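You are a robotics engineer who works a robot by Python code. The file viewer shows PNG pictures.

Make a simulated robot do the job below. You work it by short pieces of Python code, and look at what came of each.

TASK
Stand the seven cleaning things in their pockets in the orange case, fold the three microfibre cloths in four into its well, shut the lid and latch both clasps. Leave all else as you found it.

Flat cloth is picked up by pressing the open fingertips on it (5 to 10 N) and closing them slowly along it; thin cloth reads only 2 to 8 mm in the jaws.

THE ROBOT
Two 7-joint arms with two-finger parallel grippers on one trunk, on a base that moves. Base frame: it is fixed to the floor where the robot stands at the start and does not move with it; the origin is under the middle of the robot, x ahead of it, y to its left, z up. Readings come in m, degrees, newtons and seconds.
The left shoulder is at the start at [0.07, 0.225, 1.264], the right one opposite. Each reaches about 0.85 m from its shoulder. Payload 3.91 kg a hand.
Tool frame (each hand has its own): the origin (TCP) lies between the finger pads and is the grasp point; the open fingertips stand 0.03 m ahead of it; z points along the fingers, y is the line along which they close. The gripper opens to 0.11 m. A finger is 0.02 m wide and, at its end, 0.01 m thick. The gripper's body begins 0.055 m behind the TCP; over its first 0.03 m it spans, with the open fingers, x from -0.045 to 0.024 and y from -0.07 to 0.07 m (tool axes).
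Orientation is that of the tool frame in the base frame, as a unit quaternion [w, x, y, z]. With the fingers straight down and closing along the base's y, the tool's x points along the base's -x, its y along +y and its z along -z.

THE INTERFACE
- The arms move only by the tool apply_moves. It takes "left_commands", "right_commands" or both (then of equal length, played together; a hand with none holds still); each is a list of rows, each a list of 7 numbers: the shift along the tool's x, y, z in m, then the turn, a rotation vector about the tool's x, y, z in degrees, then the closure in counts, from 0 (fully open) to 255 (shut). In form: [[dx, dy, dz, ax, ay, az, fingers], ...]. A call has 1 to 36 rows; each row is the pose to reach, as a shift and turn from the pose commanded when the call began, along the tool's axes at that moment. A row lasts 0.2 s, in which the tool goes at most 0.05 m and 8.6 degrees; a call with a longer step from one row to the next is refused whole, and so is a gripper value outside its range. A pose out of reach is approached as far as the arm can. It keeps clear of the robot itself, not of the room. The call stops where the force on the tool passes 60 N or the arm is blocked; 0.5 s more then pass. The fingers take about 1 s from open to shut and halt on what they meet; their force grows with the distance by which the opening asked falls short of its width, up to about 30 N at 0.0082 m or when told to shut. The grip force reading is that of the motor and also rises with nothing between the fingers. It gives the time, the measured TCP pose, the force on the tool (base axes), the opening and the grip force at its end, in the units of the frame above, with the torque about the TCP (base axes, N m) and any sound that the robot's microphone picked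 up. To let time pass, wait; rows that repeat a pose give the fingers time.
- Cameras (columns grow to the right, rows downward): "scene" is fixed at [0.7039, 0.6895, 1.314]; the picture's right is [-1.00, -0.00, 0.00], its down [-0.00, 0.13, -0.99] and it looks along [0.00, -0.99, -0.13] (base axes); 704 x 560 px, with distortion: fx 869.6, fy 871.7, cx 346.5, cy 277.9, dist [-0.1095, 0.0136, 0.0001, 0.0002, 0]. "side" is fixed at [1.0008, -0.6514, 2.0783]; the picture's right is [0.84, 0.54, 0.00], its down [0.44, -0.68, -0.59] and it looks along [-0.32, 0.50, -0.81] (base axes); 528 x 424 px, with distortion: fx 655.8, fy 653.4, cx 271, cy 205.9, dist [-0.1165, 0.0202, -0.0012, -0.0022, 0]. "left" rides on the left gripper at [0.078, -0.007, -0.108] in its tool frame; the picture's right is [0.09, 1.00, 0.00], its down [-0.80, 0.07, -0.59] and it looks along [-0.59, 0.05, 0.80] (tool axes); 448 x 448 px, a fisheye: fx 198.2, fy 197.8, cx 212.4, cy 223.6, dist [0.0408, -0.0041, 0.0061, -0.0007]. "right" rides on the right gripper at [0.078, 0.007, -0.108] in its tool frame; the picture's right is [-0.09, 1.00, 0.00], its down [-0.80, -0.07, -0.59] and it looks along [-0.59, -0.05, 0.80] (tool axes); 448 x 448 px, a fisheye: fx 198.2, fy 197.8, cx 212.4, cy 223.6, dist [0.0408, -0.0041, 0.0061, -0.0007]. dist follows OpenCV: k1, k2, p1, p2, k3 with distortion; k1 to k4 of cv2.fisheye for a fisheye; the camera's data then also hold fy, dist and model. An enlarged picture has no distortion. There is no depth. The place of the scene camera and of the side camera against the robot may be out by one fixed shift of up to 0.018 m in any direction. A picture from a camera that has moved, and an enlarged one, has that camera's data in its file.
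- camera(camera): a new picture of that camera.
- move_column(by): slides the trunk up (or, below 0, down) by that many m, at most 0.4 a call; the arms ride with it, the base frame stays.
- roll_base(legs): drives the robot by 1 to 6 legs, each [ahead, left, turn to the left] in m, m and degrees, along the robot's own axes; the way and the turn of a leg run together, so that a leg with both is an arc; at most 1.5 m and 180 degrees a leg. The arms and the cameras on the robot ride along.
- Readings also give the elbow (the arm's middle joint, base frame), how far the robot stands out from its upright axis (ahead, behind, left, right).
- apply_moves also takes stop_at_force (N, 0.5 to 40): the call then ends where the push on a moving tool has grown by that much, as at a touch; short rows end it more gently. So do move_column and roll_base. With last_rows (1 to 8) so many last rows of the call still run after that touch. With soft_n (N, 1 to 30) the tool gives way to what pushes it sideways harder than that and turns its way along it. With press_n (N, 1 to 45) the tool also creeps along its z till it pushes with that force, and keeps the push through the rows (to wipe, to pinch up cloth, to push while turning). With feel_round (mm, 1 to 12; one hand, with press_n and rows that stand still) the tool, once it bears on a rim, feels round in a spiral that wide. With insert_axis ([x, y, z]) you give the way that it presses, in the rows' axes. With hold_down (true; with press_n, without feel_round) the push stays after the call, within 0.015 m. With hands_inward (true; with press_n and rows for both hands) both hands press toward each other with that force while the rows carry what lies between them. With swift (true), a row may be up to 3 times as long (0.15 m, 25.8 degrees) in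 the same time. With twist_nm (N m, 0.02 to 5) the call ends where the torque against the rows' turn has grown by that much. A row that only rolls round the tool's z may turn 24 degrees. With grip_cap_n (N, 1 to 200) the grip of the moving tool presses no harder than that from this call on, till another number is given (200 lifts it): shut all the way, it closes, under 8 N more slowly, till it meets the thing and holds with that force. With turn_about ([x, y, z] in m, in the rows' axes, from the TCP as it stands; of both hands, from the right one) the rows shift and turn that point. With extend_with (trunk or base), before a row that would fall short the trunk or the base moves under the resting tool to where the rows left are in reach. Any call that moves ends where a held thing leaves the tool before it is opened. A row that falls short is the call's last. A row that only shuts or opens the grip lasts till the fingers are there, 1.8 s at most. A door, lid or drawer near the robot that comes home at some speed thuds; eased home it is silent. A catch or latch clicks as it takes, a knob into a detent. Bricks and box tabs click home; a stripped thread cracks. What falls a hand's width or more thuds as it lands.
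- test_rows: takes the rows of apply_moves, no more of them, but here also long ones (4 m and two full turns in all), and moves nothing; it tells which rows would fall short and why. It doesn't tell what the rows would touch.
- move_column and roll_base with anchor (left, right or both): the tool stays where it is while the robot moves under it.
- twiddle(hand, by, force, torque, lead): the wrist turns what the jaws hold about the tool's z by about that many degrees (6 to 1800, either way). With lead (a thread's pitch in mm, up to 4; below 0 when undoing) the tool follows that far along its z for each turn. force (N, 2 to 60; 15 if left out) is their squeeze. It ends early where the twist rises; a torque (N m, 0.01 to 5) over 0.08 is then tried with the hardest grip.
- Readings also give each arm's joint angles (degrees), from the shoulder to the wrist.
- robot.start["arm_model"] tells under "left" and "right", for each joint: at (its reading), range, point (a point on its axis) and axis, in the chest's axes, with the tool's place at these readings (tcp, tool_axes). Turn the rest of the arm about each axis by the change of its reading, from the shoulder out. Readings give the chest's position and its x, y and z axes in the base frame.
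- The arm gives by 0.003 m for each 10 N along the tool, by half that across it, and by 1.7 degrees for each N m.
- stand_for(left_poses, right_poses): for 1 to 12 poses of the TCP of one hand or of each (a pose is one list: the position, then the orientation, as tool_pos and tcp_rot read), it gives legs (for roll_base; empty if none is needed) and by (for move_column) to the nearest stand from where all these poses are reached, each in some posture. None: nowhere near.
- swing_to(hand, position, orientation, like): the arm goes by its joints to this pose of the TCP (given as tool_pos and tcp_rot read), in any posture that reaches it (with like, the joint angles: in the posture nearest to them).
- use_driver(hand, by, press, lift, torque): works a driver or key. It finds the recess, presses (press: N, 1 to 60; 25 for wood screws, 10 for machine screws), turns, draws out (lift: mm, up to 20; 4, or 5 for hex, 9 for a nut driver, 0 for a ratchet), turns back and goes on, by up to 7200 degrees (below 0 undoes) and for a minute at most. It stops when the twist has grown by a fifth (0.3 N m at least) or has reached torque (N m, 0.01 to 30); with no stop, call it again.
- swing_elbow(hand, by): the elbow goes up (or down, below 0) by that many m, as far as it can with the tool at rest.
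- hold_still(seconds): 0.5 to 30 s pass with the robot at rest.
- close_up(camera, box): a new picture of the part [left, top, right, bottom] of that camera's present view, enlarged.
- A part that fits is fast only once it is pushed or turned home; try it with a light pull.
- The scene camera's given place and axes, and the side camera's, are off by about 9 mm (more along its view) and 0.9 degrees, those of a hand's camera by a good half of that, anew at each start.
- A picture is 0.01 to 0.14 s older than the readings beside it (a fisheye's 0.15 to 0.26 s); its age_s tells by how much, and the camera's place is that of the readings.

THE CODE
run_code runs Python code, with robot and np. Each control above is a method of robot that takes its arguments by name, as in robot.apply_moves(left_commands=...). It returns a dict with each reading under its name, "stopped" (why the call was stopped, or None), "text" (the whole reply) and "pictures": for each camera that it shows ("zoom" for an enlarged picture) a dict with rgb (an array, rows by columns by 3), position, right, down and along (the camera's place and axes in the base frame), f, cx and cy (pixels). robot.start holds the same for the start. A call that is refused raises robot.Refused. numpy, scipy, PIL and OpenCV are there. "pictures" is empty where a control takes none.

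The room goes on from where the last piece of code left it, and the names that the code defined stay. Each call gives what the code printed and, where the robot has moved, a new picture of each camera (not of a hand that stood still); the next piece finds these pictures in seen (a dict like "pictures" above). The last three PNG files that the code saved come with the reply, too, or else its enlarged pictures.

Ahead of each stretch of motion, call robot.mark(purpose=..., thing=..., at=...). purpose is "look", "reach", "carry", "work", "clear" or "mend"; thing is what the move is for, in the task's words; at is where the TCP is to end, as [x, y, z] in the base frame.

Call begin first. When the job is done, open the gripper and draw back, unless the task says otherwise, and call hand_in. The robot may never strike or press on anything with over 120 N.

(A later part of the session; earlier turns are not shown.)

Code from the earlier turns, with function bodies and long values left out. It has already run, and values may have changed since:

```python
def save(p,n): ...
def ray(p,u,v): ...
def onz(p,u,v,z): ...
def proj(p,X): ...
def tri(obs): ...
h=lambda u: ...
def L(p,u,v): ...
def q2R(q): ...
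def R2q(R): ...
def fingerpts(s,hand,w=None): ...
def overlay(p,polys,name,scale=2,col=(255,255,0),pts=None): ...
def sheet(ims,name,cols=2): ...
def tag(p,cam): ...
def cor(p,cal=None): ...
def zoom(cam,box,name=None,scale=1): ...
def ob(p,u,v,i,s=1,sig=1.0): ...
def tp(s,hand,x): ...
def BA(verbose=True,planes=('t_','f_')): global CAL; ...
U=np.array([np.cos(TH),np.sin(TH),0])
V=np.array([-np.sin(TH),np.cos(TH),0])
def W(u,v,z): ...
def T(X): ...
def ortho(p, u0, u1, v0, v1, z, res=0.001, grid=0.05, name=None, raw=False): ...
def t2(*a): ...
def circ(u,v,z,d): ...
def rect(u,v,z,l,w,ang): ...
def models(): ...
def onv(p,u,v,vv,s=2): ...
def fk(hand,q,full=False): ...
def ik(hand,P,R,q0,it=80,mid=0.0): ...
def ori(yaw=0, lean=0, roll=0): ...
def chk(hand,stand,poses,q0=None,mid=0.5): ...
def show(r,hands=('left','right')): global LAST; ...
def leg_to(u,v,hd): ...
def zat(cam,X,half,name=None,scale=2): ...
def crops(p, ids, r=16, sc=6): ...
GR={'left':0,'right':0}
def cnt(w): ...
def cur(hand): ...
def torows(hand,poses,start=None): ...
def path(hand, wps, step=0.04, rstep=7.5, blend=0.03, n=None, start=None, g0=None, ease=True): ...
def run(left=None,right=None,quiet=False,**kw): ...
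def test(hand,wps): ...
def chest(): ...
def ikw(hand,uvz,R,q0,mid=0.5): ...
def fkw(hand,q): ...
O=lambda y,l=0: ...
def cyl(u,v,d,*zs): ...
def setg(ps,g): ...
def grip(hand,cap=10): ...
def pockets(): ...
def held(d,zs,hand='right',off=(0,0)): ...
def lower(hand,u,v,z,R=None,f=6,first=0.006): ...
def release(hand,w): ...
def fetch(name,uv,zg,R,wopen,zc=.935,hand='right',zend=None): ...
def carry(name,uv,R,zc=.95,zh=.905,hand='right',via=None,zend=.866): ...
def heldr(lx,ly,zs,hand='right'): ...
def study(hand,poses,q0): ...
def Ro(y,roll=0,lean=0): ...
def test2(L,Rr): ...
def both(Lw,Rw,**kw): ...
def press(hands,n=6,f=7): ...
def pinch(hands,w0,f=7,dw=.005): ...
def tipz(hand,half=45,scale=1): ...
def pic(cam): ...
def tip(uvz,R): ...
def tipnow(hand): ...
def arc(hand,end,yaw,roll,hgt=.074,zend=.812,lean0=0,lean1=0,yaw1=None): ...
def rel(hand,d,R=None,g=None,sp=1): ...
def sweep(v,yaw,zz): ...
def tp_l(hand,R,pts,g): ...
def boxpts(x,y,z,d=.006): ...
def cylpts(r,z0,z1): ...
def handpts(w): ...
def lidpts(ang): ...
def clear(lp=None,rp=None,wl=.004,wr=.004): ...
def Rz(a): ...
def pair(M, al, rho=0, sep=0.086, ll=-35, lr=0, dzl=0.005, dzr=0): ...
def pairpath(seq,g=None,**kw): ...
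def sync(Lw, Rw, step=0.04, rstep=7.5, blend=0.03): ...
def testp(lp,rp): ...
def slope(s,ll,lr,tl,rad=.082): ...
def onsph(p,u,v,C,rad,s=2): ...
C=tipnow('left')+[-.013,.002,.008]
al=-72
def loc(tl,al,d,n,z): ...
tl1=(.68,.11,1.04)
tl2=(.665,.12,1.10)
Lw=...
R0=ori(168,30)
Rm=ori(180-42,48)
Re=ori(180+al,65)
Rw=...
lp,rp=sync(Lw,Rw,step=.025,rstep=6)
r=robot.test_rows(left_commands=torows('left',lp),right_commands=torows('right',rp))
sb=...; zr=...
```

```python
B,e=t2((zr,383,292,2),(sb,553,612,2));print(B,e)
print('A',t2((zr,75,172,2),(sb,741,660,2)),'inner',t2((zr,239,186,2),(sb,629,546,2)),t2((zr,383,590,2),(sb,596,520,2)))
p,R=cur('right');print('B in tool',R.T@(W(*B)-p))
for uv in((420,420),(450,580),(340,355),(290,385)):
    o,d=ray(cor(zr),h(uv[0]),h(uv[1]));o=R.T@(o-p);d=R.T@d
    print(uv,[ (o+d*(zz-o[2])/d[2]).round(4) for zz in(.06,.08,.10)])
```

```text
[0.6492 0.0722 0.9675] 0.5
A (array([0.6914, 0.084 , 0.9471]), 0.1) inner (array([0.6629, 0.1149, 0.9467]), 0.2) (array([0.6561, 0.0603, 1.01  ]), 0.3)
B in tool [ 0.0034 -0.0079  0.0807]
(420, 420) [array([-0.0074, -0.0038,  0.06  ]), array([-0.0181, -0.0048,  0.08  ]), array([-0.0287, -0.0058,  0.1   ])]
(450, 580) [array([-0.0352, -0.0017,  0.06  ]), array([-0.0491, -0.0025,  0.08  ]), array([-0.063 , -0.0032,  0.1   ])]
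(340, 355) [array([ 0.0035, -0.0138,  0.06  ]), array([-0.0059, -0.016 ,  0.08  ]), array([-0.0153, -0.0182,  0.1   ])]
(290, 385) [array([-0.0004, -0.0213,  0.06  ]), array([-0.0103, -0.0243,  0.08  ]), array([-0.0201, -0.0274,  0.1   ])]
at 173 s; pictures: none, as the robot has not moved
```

```python
p,R=cur('right')
g=cnt(.019)
ps=[(p+R@np.array(d),R,g) for d in([-.001,-.003,.004],[-.003,-.006,.014],[-.005,-.0072,.028],[-.006,-.0075,.043],[-.006,-.0077,.055],[-.006,-.0078,.061],[-.006,-.0078,.062])]
run(right=ps)
z0=tipz('right',50)
grip('right',200)
sheet([z0,tipz('right',50)],'a.png');sb=zat('side',W(*B)+[0,0,.04],50,'b.png')
```

```text
r uvz [0.6532 0.0594 0.984 ] z-ax [-0.276  0.865 -0.418] y-ang -162.3 F [-0.3 -1.3 -1.4] w 0.0196 g 0.1 q [ 60  46 -79 103 -45  31  40] el [ 0.52 -0.38  1.15]
{'clock': 174.2, "right joints allow a turn about the tool's z of": [140.0, -240.0]} chest z 1.2621
r uvz [0.6533 0.0596 0.9836] z-ax [-0.277  0.866 -0.417] y-ang -162.3 F [-0.2 -0.9 -1. ] w 0.0016 g 30.3 q [ 60  46 -79 103 -45  31  40] el [ 0.52 -0.38  1.15]
{'clock': 175.5, "right joints allow a turn about the tool's z of": [140.0, -240.0]} chest z 1.2621
at 176 s; pictures: scene, right, side, a.png, b.png
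```

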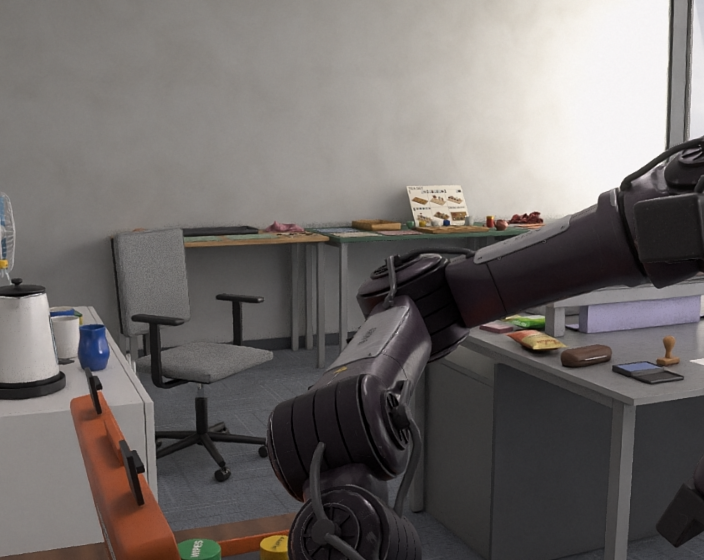

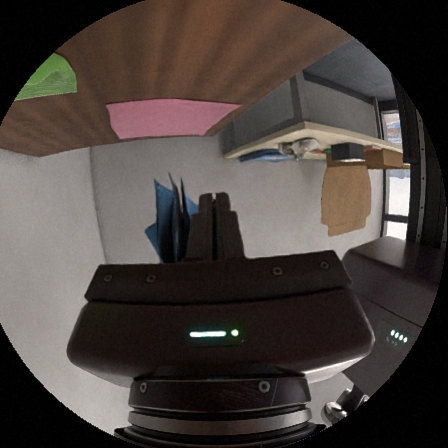

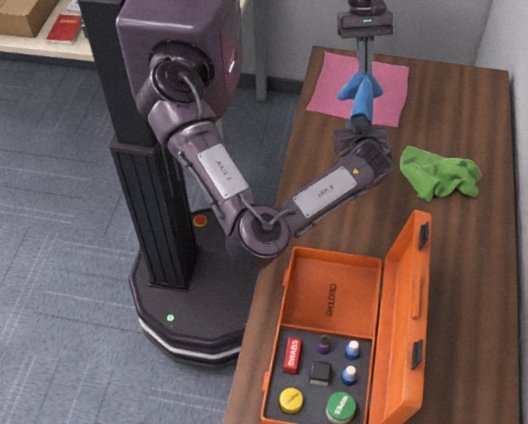

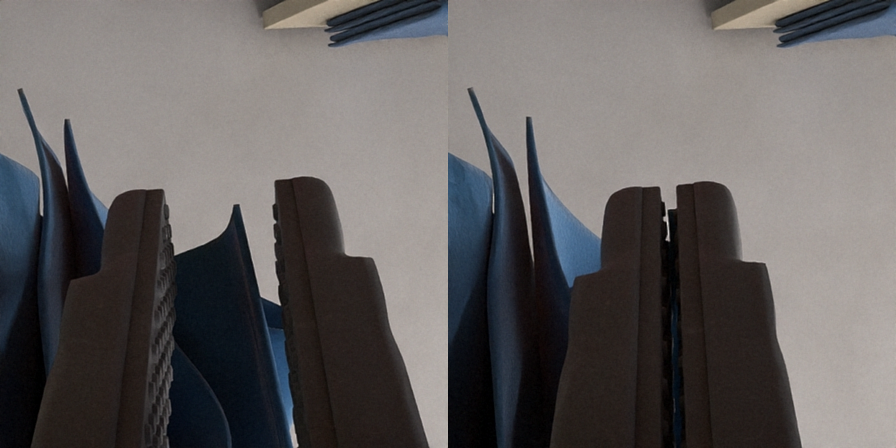

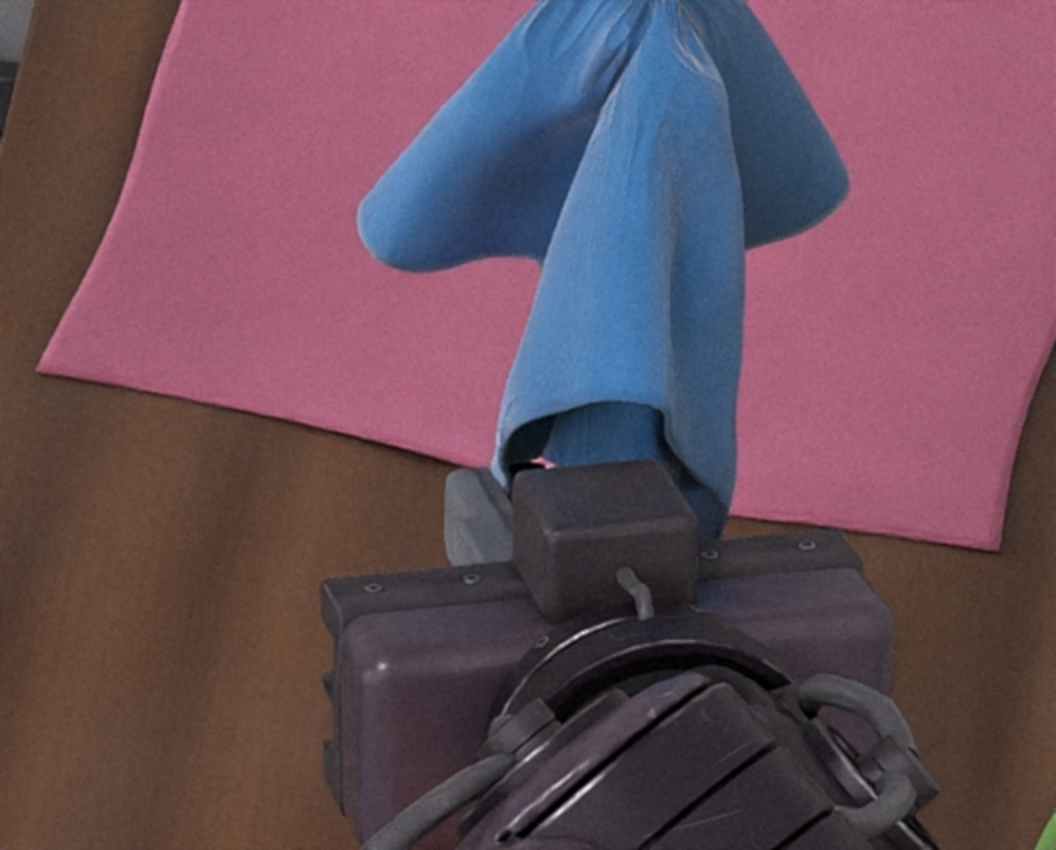

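```python
def go(lp,rp,wl=.004,wr=.004,minc=12,**kw):
    c=clear(lp,rp,wl,wr);print('rows',len(lp or rp),'clear',c.min(1))
    assert c.min()>=minc
    a={}
    if lp:a['left_commands']=torows('left',lp)
    if rp:a['right_commands']=torows('right',rp)
    t=robot.test_rows(**a)['text'];assert t.startswith('every'),t
    return run(lp,rp,**kw)
def TP(uvz,R,g=None,sp=1): return (tip(uvz,R),R,g,sp)
robot.mark(purpose='mend',thing='blue microfibre cloth',at=W(.65,.04,1.2).tolist())
Lw=[TP((.665,.14,1.095),ori(103,-33)),TP((.665,.15,1.07),ori(98,-42)),TP((.665,.155,1.06),ori(95,-45))]
Rw=[TP((.645,.05,1.0),ori(103,52)),TP((.648,.03,1.07),ori(97,30)),TP((.65,.045,1.125),ori(92,12))]
lp,rp=sync(Lw,Rw,step=.03)
print([round(np.linalg.norm(a[0]+.03*a[1][:,2]-b[0]-.03*b[1][:,2]),3) for a,b in zip(lp,rp)])
go(lp,rp)
release('left',.04)
Lw=[TP((.66,.20,1.04),ori(92,-52)),TP((.655,.19,.95),ori(90,-65))]
Rw=[TP((.65,.045,1.15),ori(90,5)),TP((.65,.045,1.175),ori(90,0))]
lp,rp=sync(Lw,Rw,step=.03);go(lp,rp,.04)
robot.hold_still(seconds=1.0)
Q=W(.65,.05,.95)
zl=zat('left',Q,90,'a.png');sb=zat('side',Q+[0,0,.03],65,'b.png');zr=zat('right',Q,60,'c.png')
```

```text
[np.float64(0.132), np.float64(0.129), np.float64(0.126), np.float64(0.117), np.float64(0.116), np.float64(0.119), np.float64(0.12), np.float64(0.126), np.float64(0.129)]
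rows 9 clear [337  43  94]
l uvz [0.6628 0.1762 1.0817] z-ax [ 0.06  -0.708 -0.704] y-ang -175.2 F [-0.6 -1.3 -1.9] w 0.0035 g 9.1 q [ 112   75 -112  127  -45   27 -113] el [0.42 0.55 1.29]
r uvz [0.6498 0.0389 1.1549] z-ax [-0.006  0.202 -0.979] y-ang -178.0 F [ 0.4  0.8 -1.7] w 0.0016 g 30.4 q [114  26 -86 111 -83  26  88] el [ 0.58 -0.3   1.38]
{'clock': 179.1, "left joints allow a turn about the tool's z of": [60.0, -280.0], "right joints allow a turn about the tool's z of": [80.0, -270.0]} chest z 1.2617
{'clock': 180.2, "left joints allow a turn about the tool's z of": [60.0, -280.0]} chest z 1.2617
rows 7 clear [366 247 104]
l uvz [0.6543 0.2168 0.9629] z-ax [-0.001 -0.907 -0.421] y-ang 179.9 F [-1.5 -1.  -2.9] w 0.0405 g 0.0 q [  92   76 -125  110  -18   43 -136] el [0.41 0.55 1.25]
r uvz [0.6493 0.0445 1.2056] z-ax [-0.003  0.005 -1.   ] y-ang -180.0 F [ 0.8 -0.1 -0.6] w 0.0016 g 29.6 q [ 134   14 -100  102  -82   42   87] el [ 0.54 -0.24  1.47]
{'clock': 182.7, "left joints allow a turn about the tool's z of": [40.0, -310.0], "right joints allow a turn about the tool's z of": [80.0, -290.0]} chest z 1.2622
at 187 s; pictures: scene, right, left, side, a.png, b.png, c.png
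```

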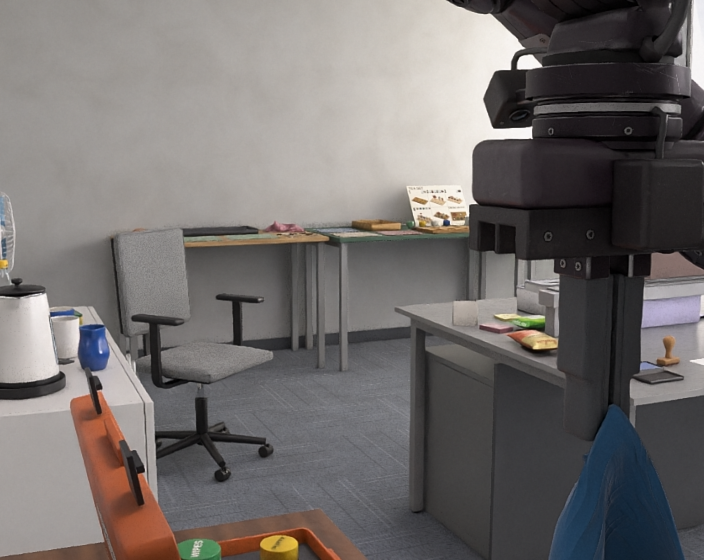

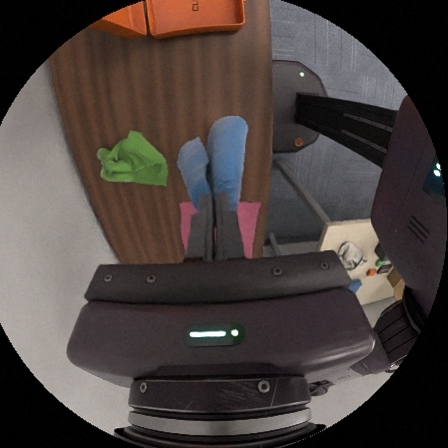

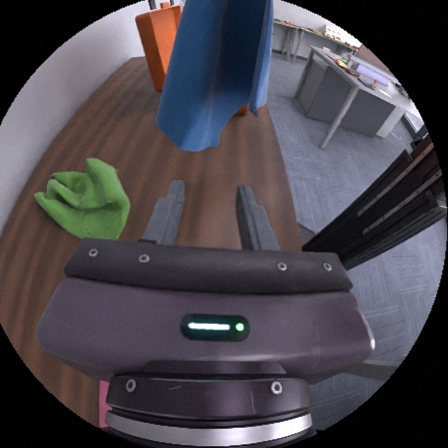

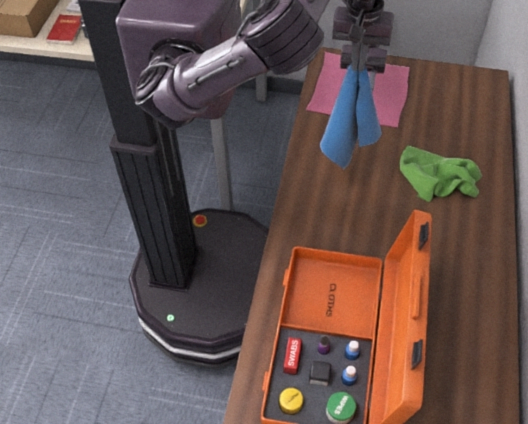

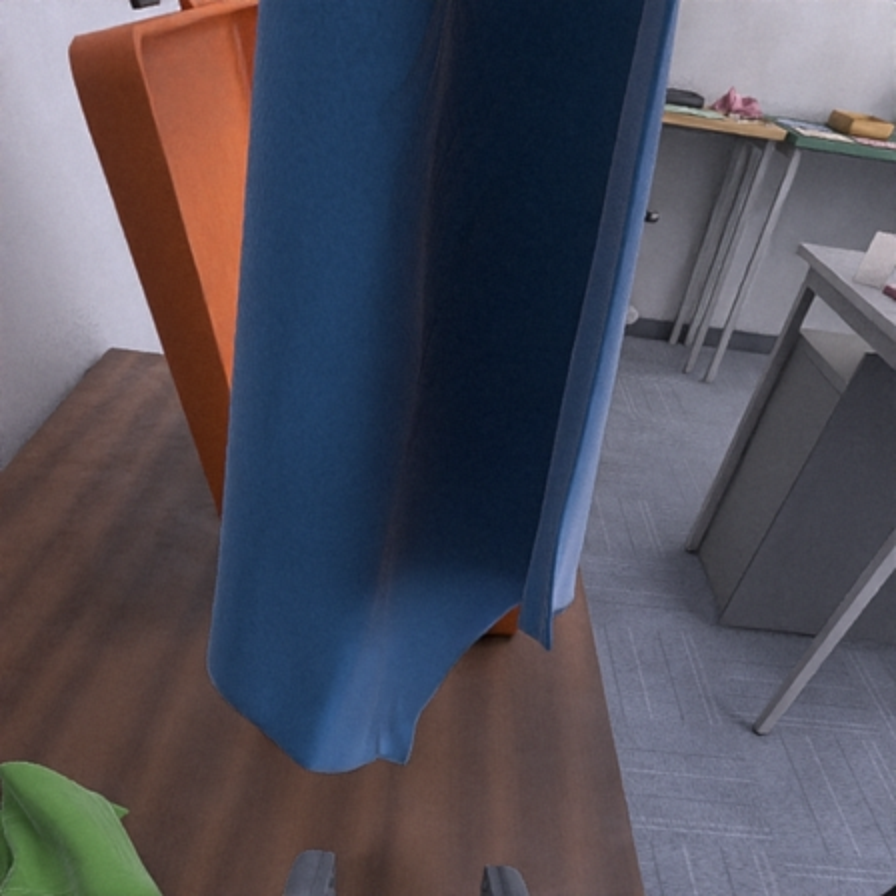

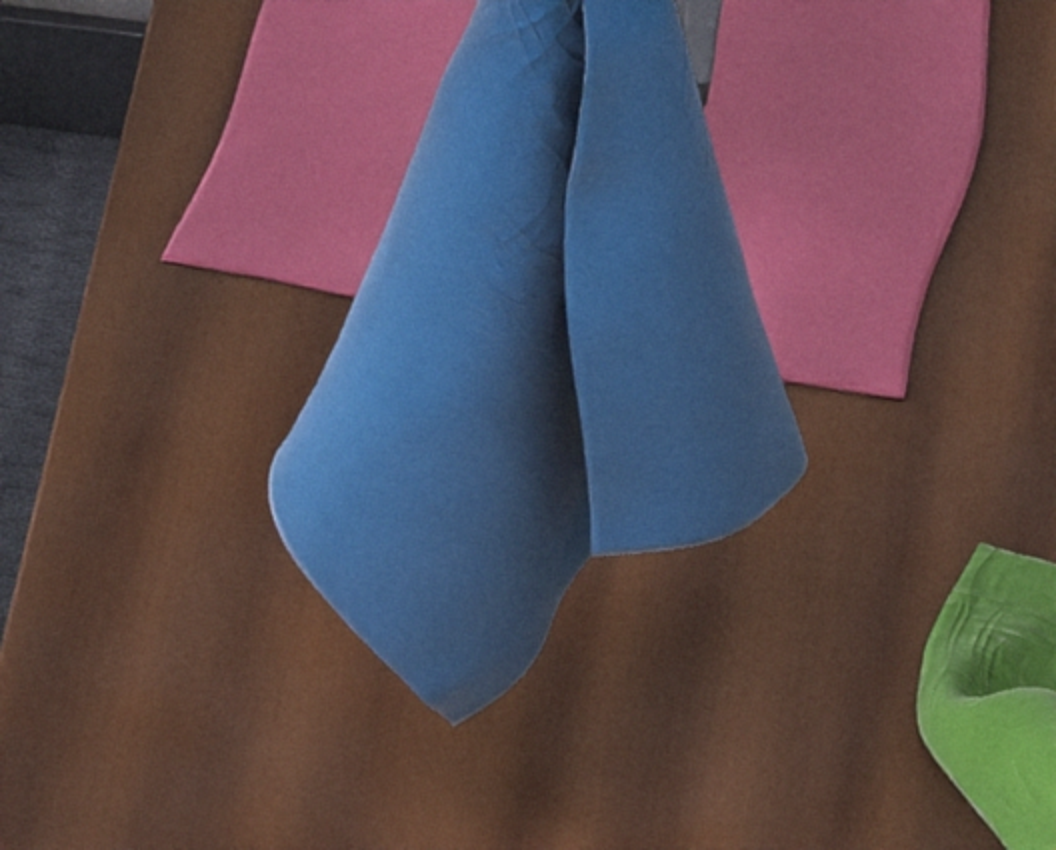

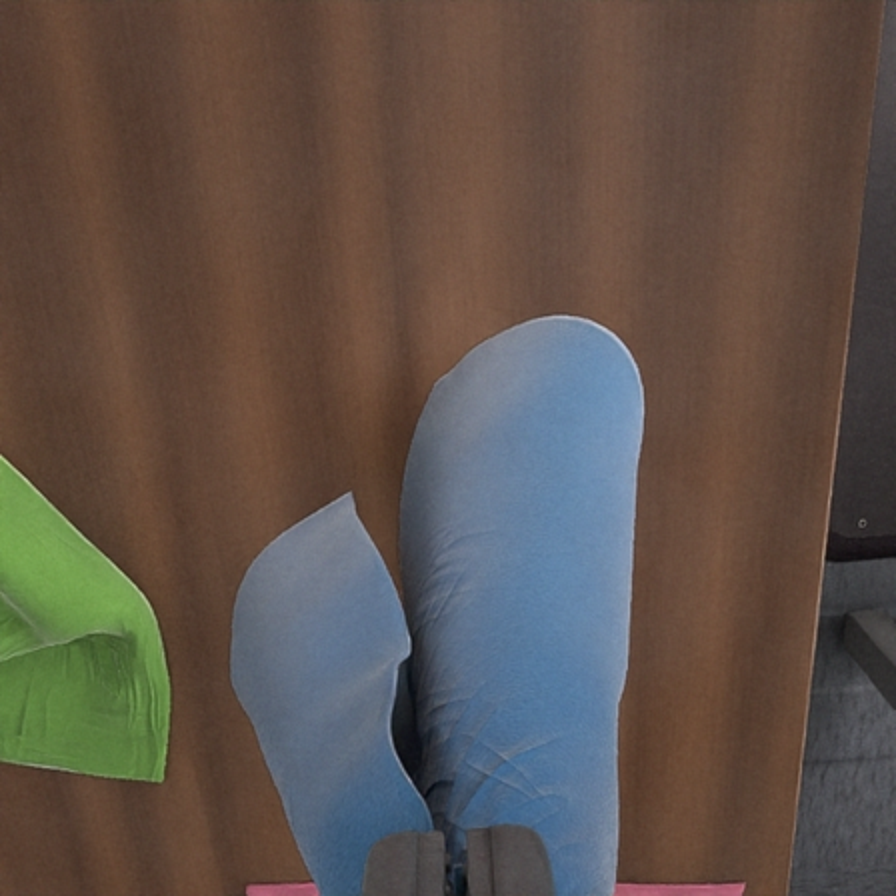

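```python
C=tipnow('right')+[0,.012,.012]
print(onsph(zl,549,648,C,.24),t2((zl,549,648,2),(zr,622,697,2)))
print('C',t2((sb,592,555,2),(zr,352,493,2)),'D',t2((sb,455,724,2),(zr,437,383,2)),t2((sb,455,724,2),(zl,380,758,2)))
z1=zat('left',W(*onsph(zl,549,648,C,.24)[0]),35,'a.png')
z2=zat('right',W(*onsph(zl,549,648,C,.24)[0]),30,'b.png')
print(proj(cor(sb),W(*onsph(zl,549,648,C,.24)[0]))*2)
```

```text
(array([0.6526, 0.2608, 1.0615]), array([0.604 , 0.0725, 0.9524])) (array([0.6063, 0.1014, 0.9697]), 5.1)
C (array([0.676 , 0.0441, 0.9383]), 2.2) D (array([0.6461, 0.0265, 0.876 ]), 5.0) (array([0.6551, 0.0374, 0.863 ]), 14.5)
[[ 640.2585 -283.6032]]
at 191 s; pictures: a.png, b.png
```

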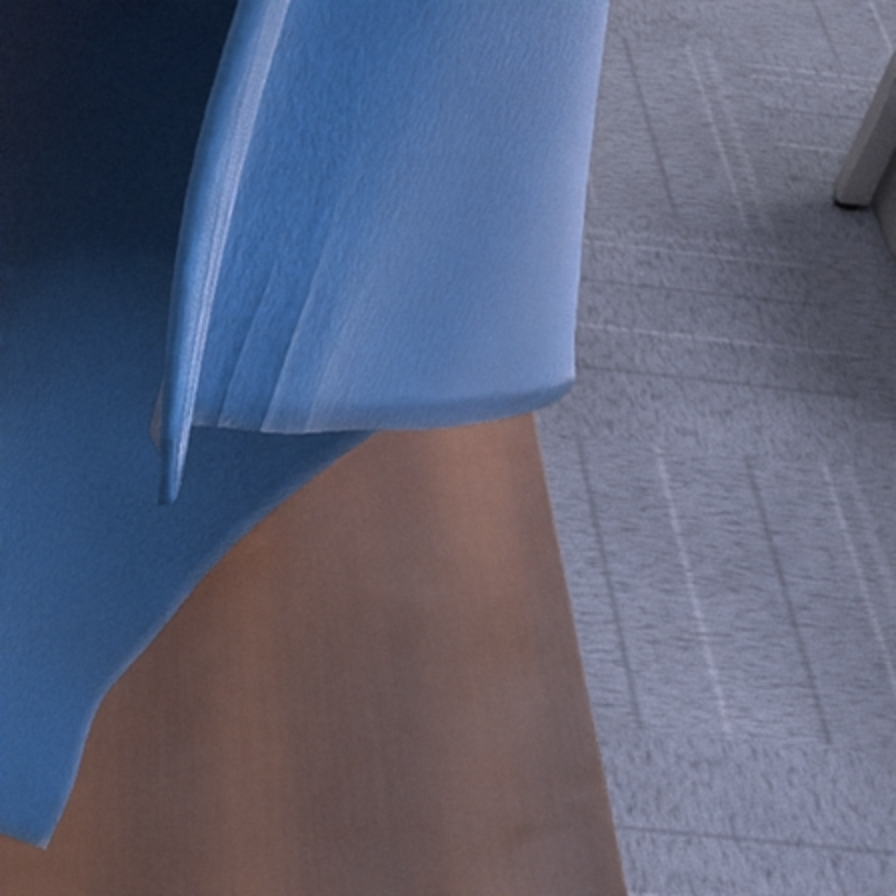

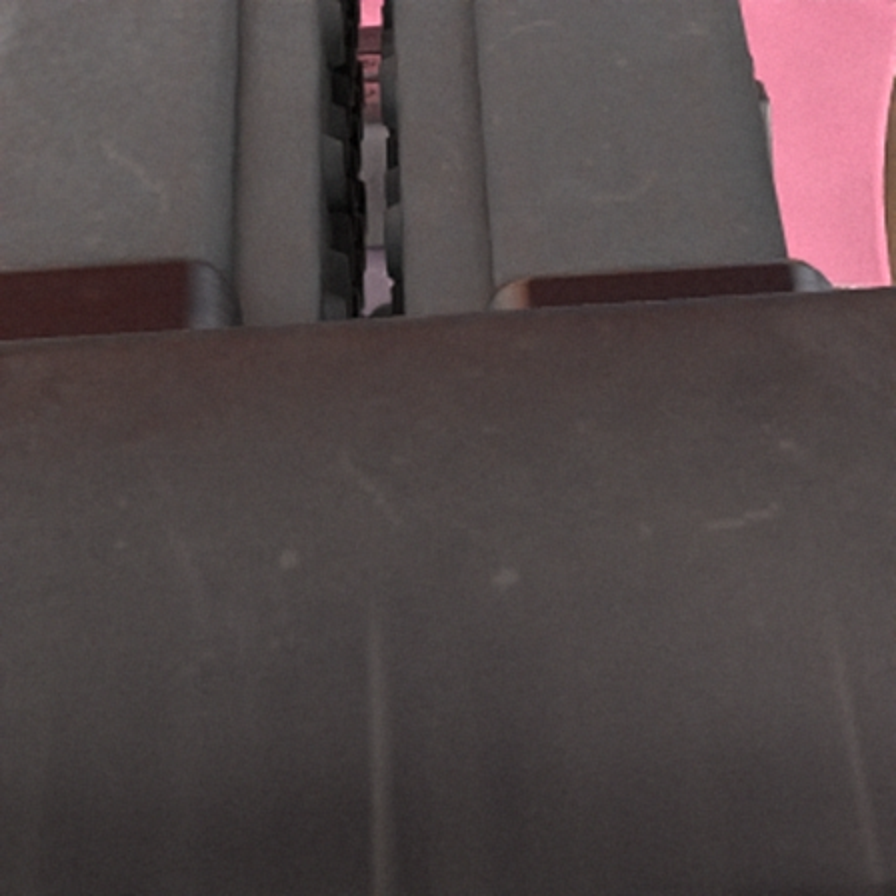

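```python
robot.hold_still(seconds=4.0)
Q=W(.62,.08,.95)
zl=zat('left',Q,60);sb=zat('side',Q+[0,0,.03],65);zr=zat('right',Q,55);zlb=zat('left',Q,60)
sheet([overlay(cor(z),[],None,2) for z in(zl,zlb)],'a.png');overlay(cor(sb),[],'b.png');overlay(cor(zr),[],'c.png')
```

```text
at 195 s; pictures: scene, side, a.png, b.png, c.png
```

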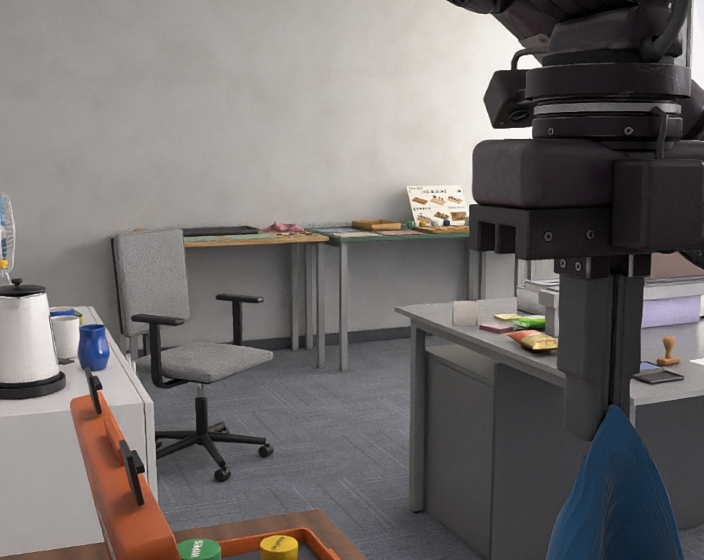

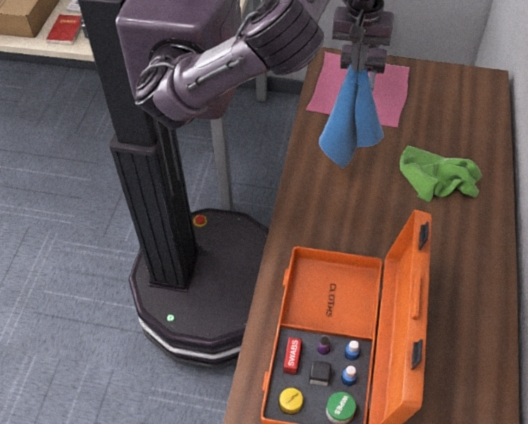

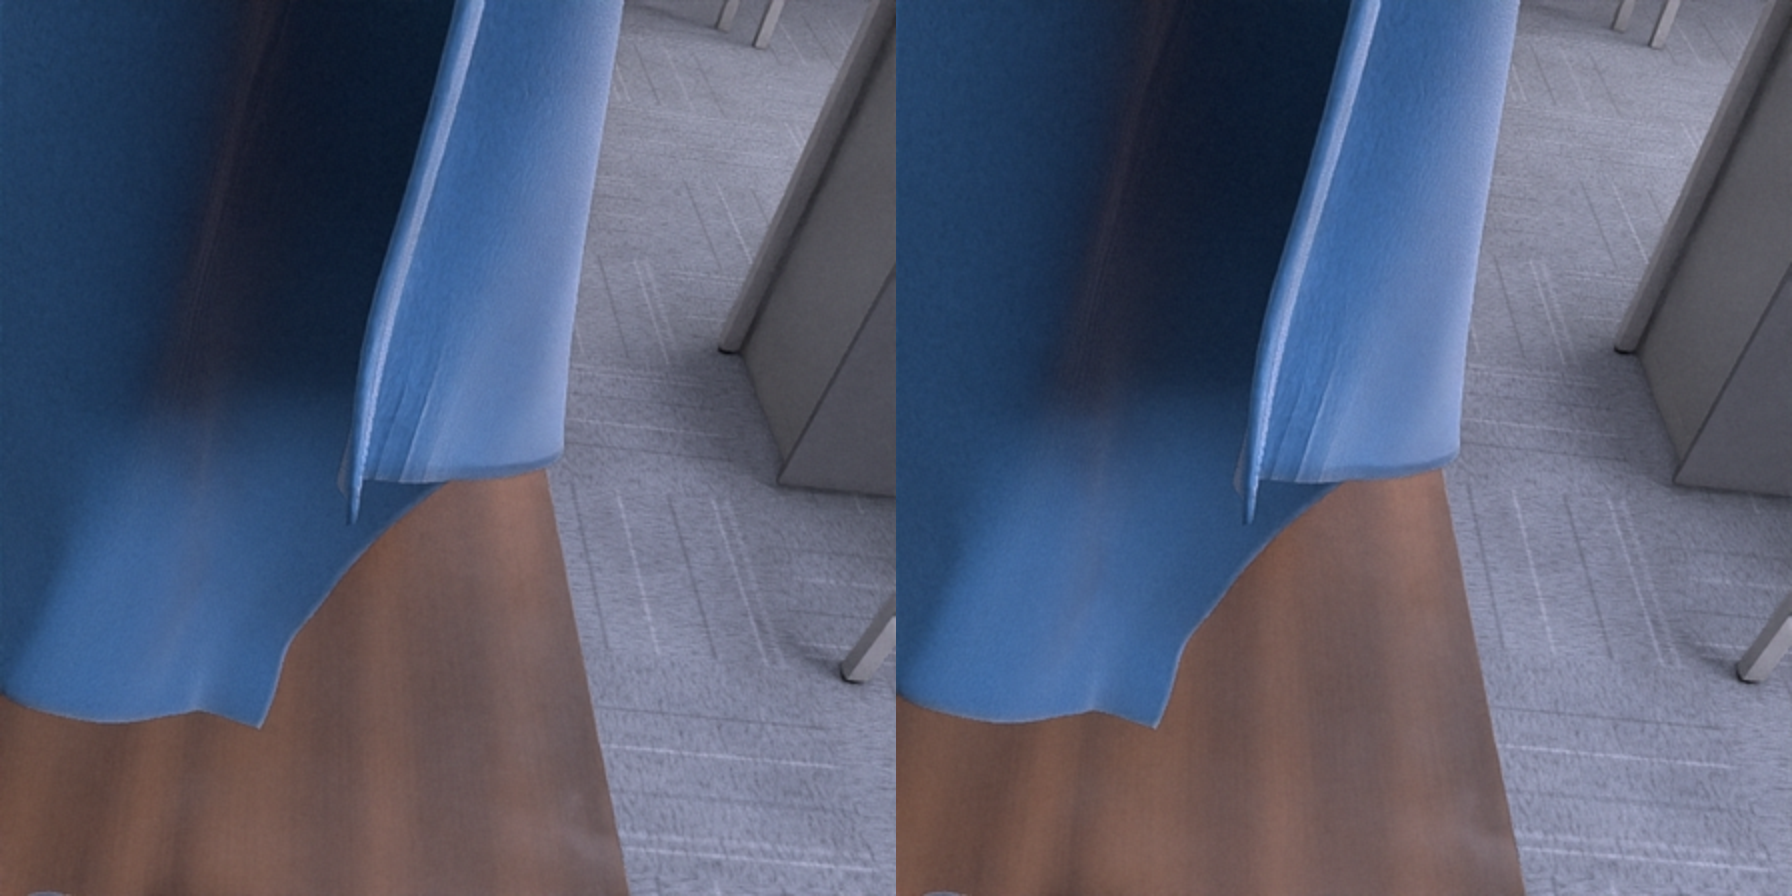

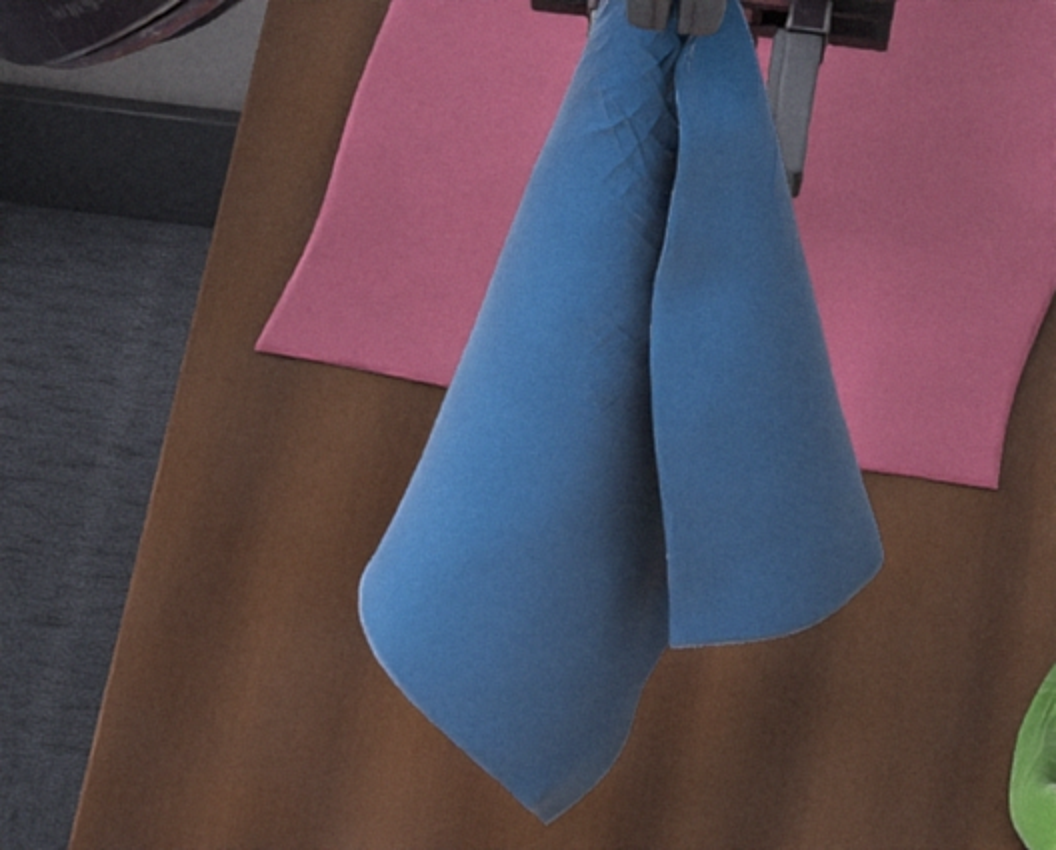

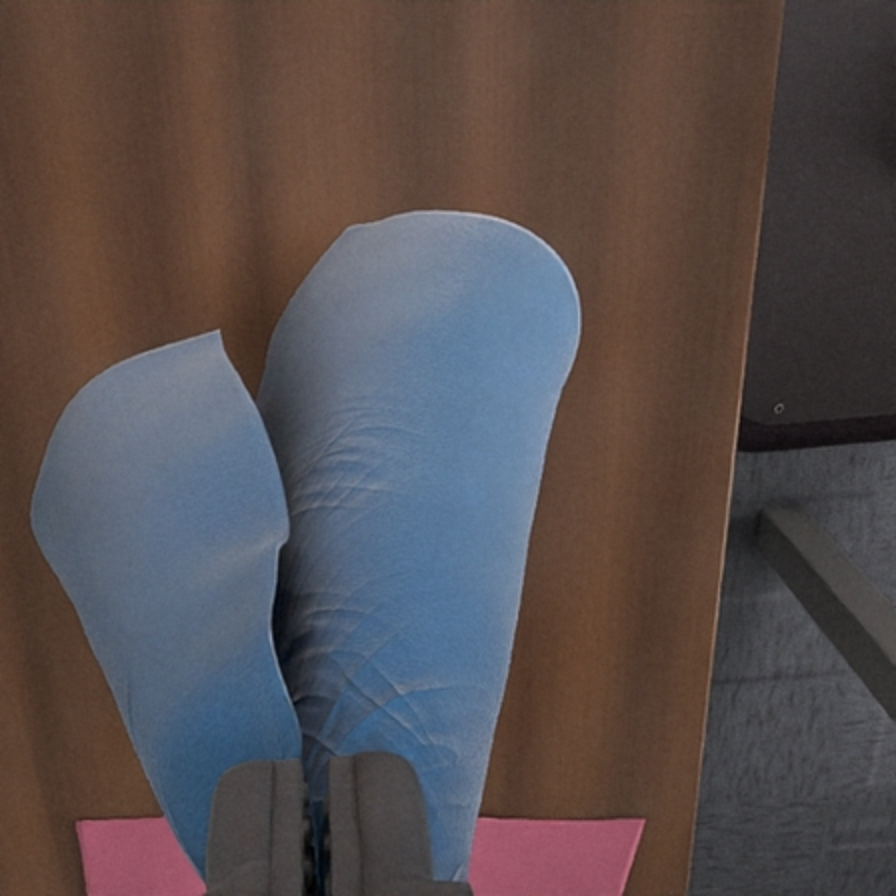

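```python
A0=onsph(zl,352,523,C,.245)[1];print(A0)
zlA=zl
RA=ori(90,-65);ax=T(RA[:,2])
robot.mark(purpose='mend',thing='blue microfibre cloth',at=W(*A0).tolist())
lp=path('left',[TP(A0+[0,0,.014]-.045*ax,RA,cnt(.03))],step=.025,blend=.02)
go(lp,None,.03)
zl=zat('left',W(*A0),55,'a.png')
```

```text
[0.6281 0.0605 0.9435]
rows 6 clear [318]
l uvz [0.6281 0.1287 0.989 ] z-ax [-0.002 -0.905 -0.425] y-ang 179.9 F [-1.2 -1.9 -3. ] w 0.0294 g 0.1 q [  89   72 -120  122  -14   28 -128] el [0.44 0.55 1.25]
{'clock': 196.3, "left joints allow a turn about the tool's z of": [50.0, -300.0]} chest z 1.2622
at 196 s; pictures: scene, left, side, a.png
```

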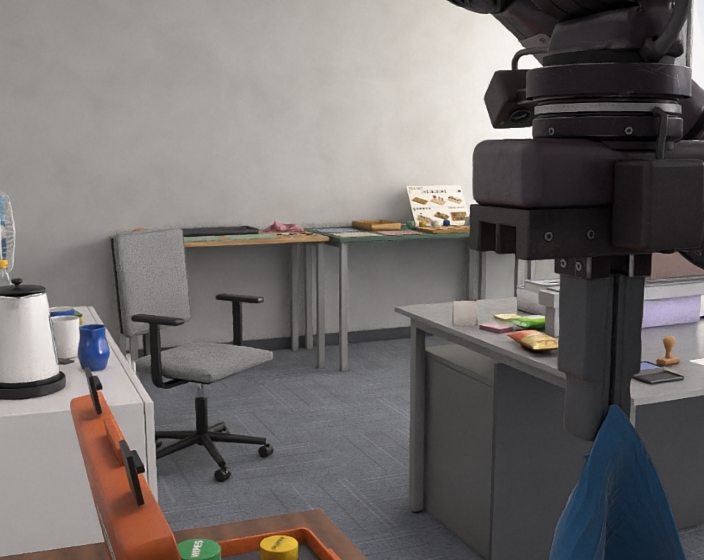

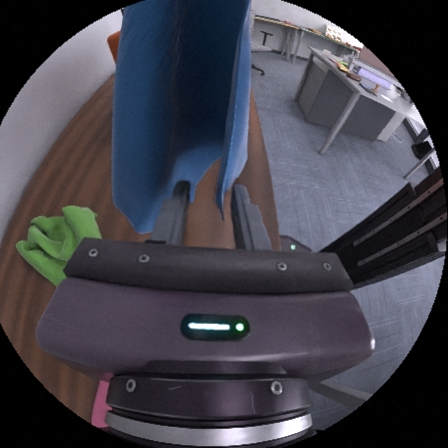

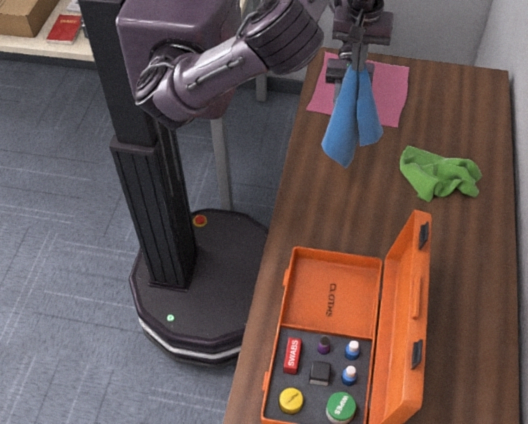

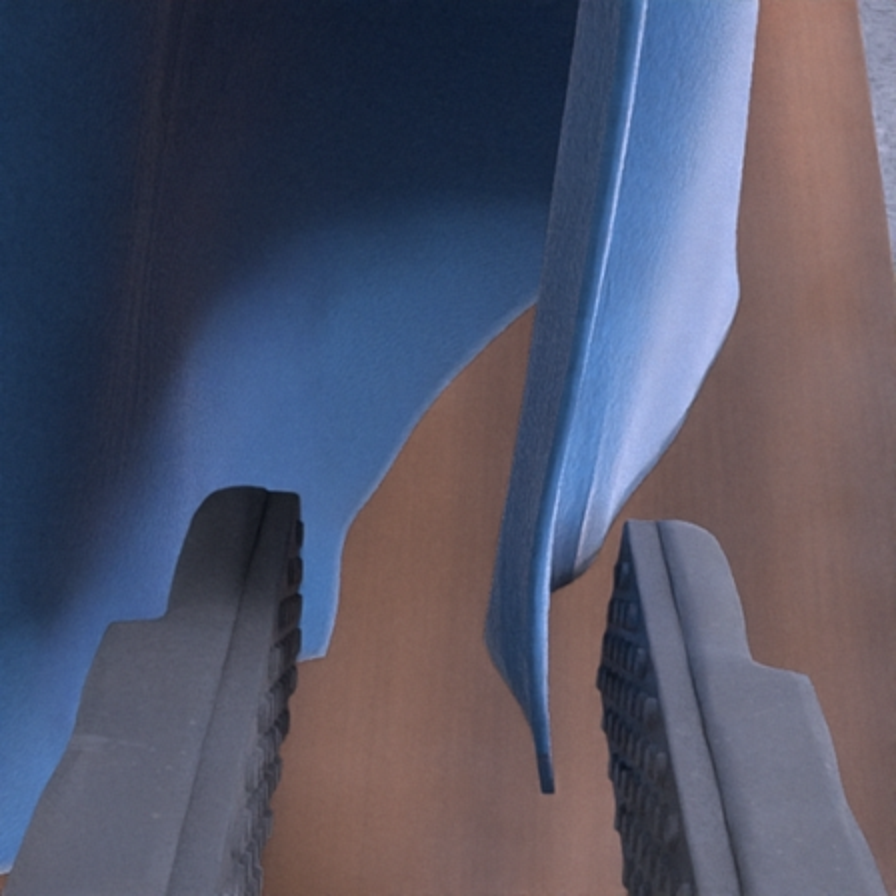

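```python
p,R=cur('left')
for n,a_,b_ in(('A',(352,523),(548,793)),('crease',(340,490),(486,645)),('D',(262,727),(326,657))):
    X,e=t2((zlA,*a_,2),(zl,*b_,2));print(n,X,e,'tool',R.T@(W(*X)-p))
```

```text
A [0.6284 0.1315 0.9854] 9.5 tool [-0.0045 -0.0002 -0.0011]
crease [0.6313 0.1095 0.9771] 6.7 tool [-0.0026 -0.0032  0.0224]
D [0.6442 0.0478 0.8756] 3.3 tool [-0.0682 -0.0162  0.1213]
at 196 s; pictures: none, as the robot has not moved
```

```python
z1=zat('left',W(*A0),55)
p,R=cur('left')
run(left=[(p+R@np.array(d),R,GR['left']) for d in([.001,.002,.003],[.002,.004,.007],[.002,.005,.010],[.002,.005,.011])])
z2=zat('left',cur('left')[0]+.02*R[:,2],55)
sheet([overlay(cor(z),[],None,2) for z in(z1,z2)],'a.png');overlay(cor(z2),[],'b.png',2);overlay(cor(z1),[],'c.png',2)
```

```text
l uvz [0.6239 0.117  0.9859] z-ax [-0.002 -0.905 -0.425] y-ang 179.9 F [-2.3 -2.1 -2.4] w 0.0294 g 0.1 q [  88   70 -120  123  -13   26 -128] el [0.44 0.54 1.25]
{'clock': 197.5, "left joints allow a turn about the tool's z of": [50.0, -300.0]} chest z 1.2622
at 198 s; pictures: scene, left, side, a.png, b.png, c.png
```

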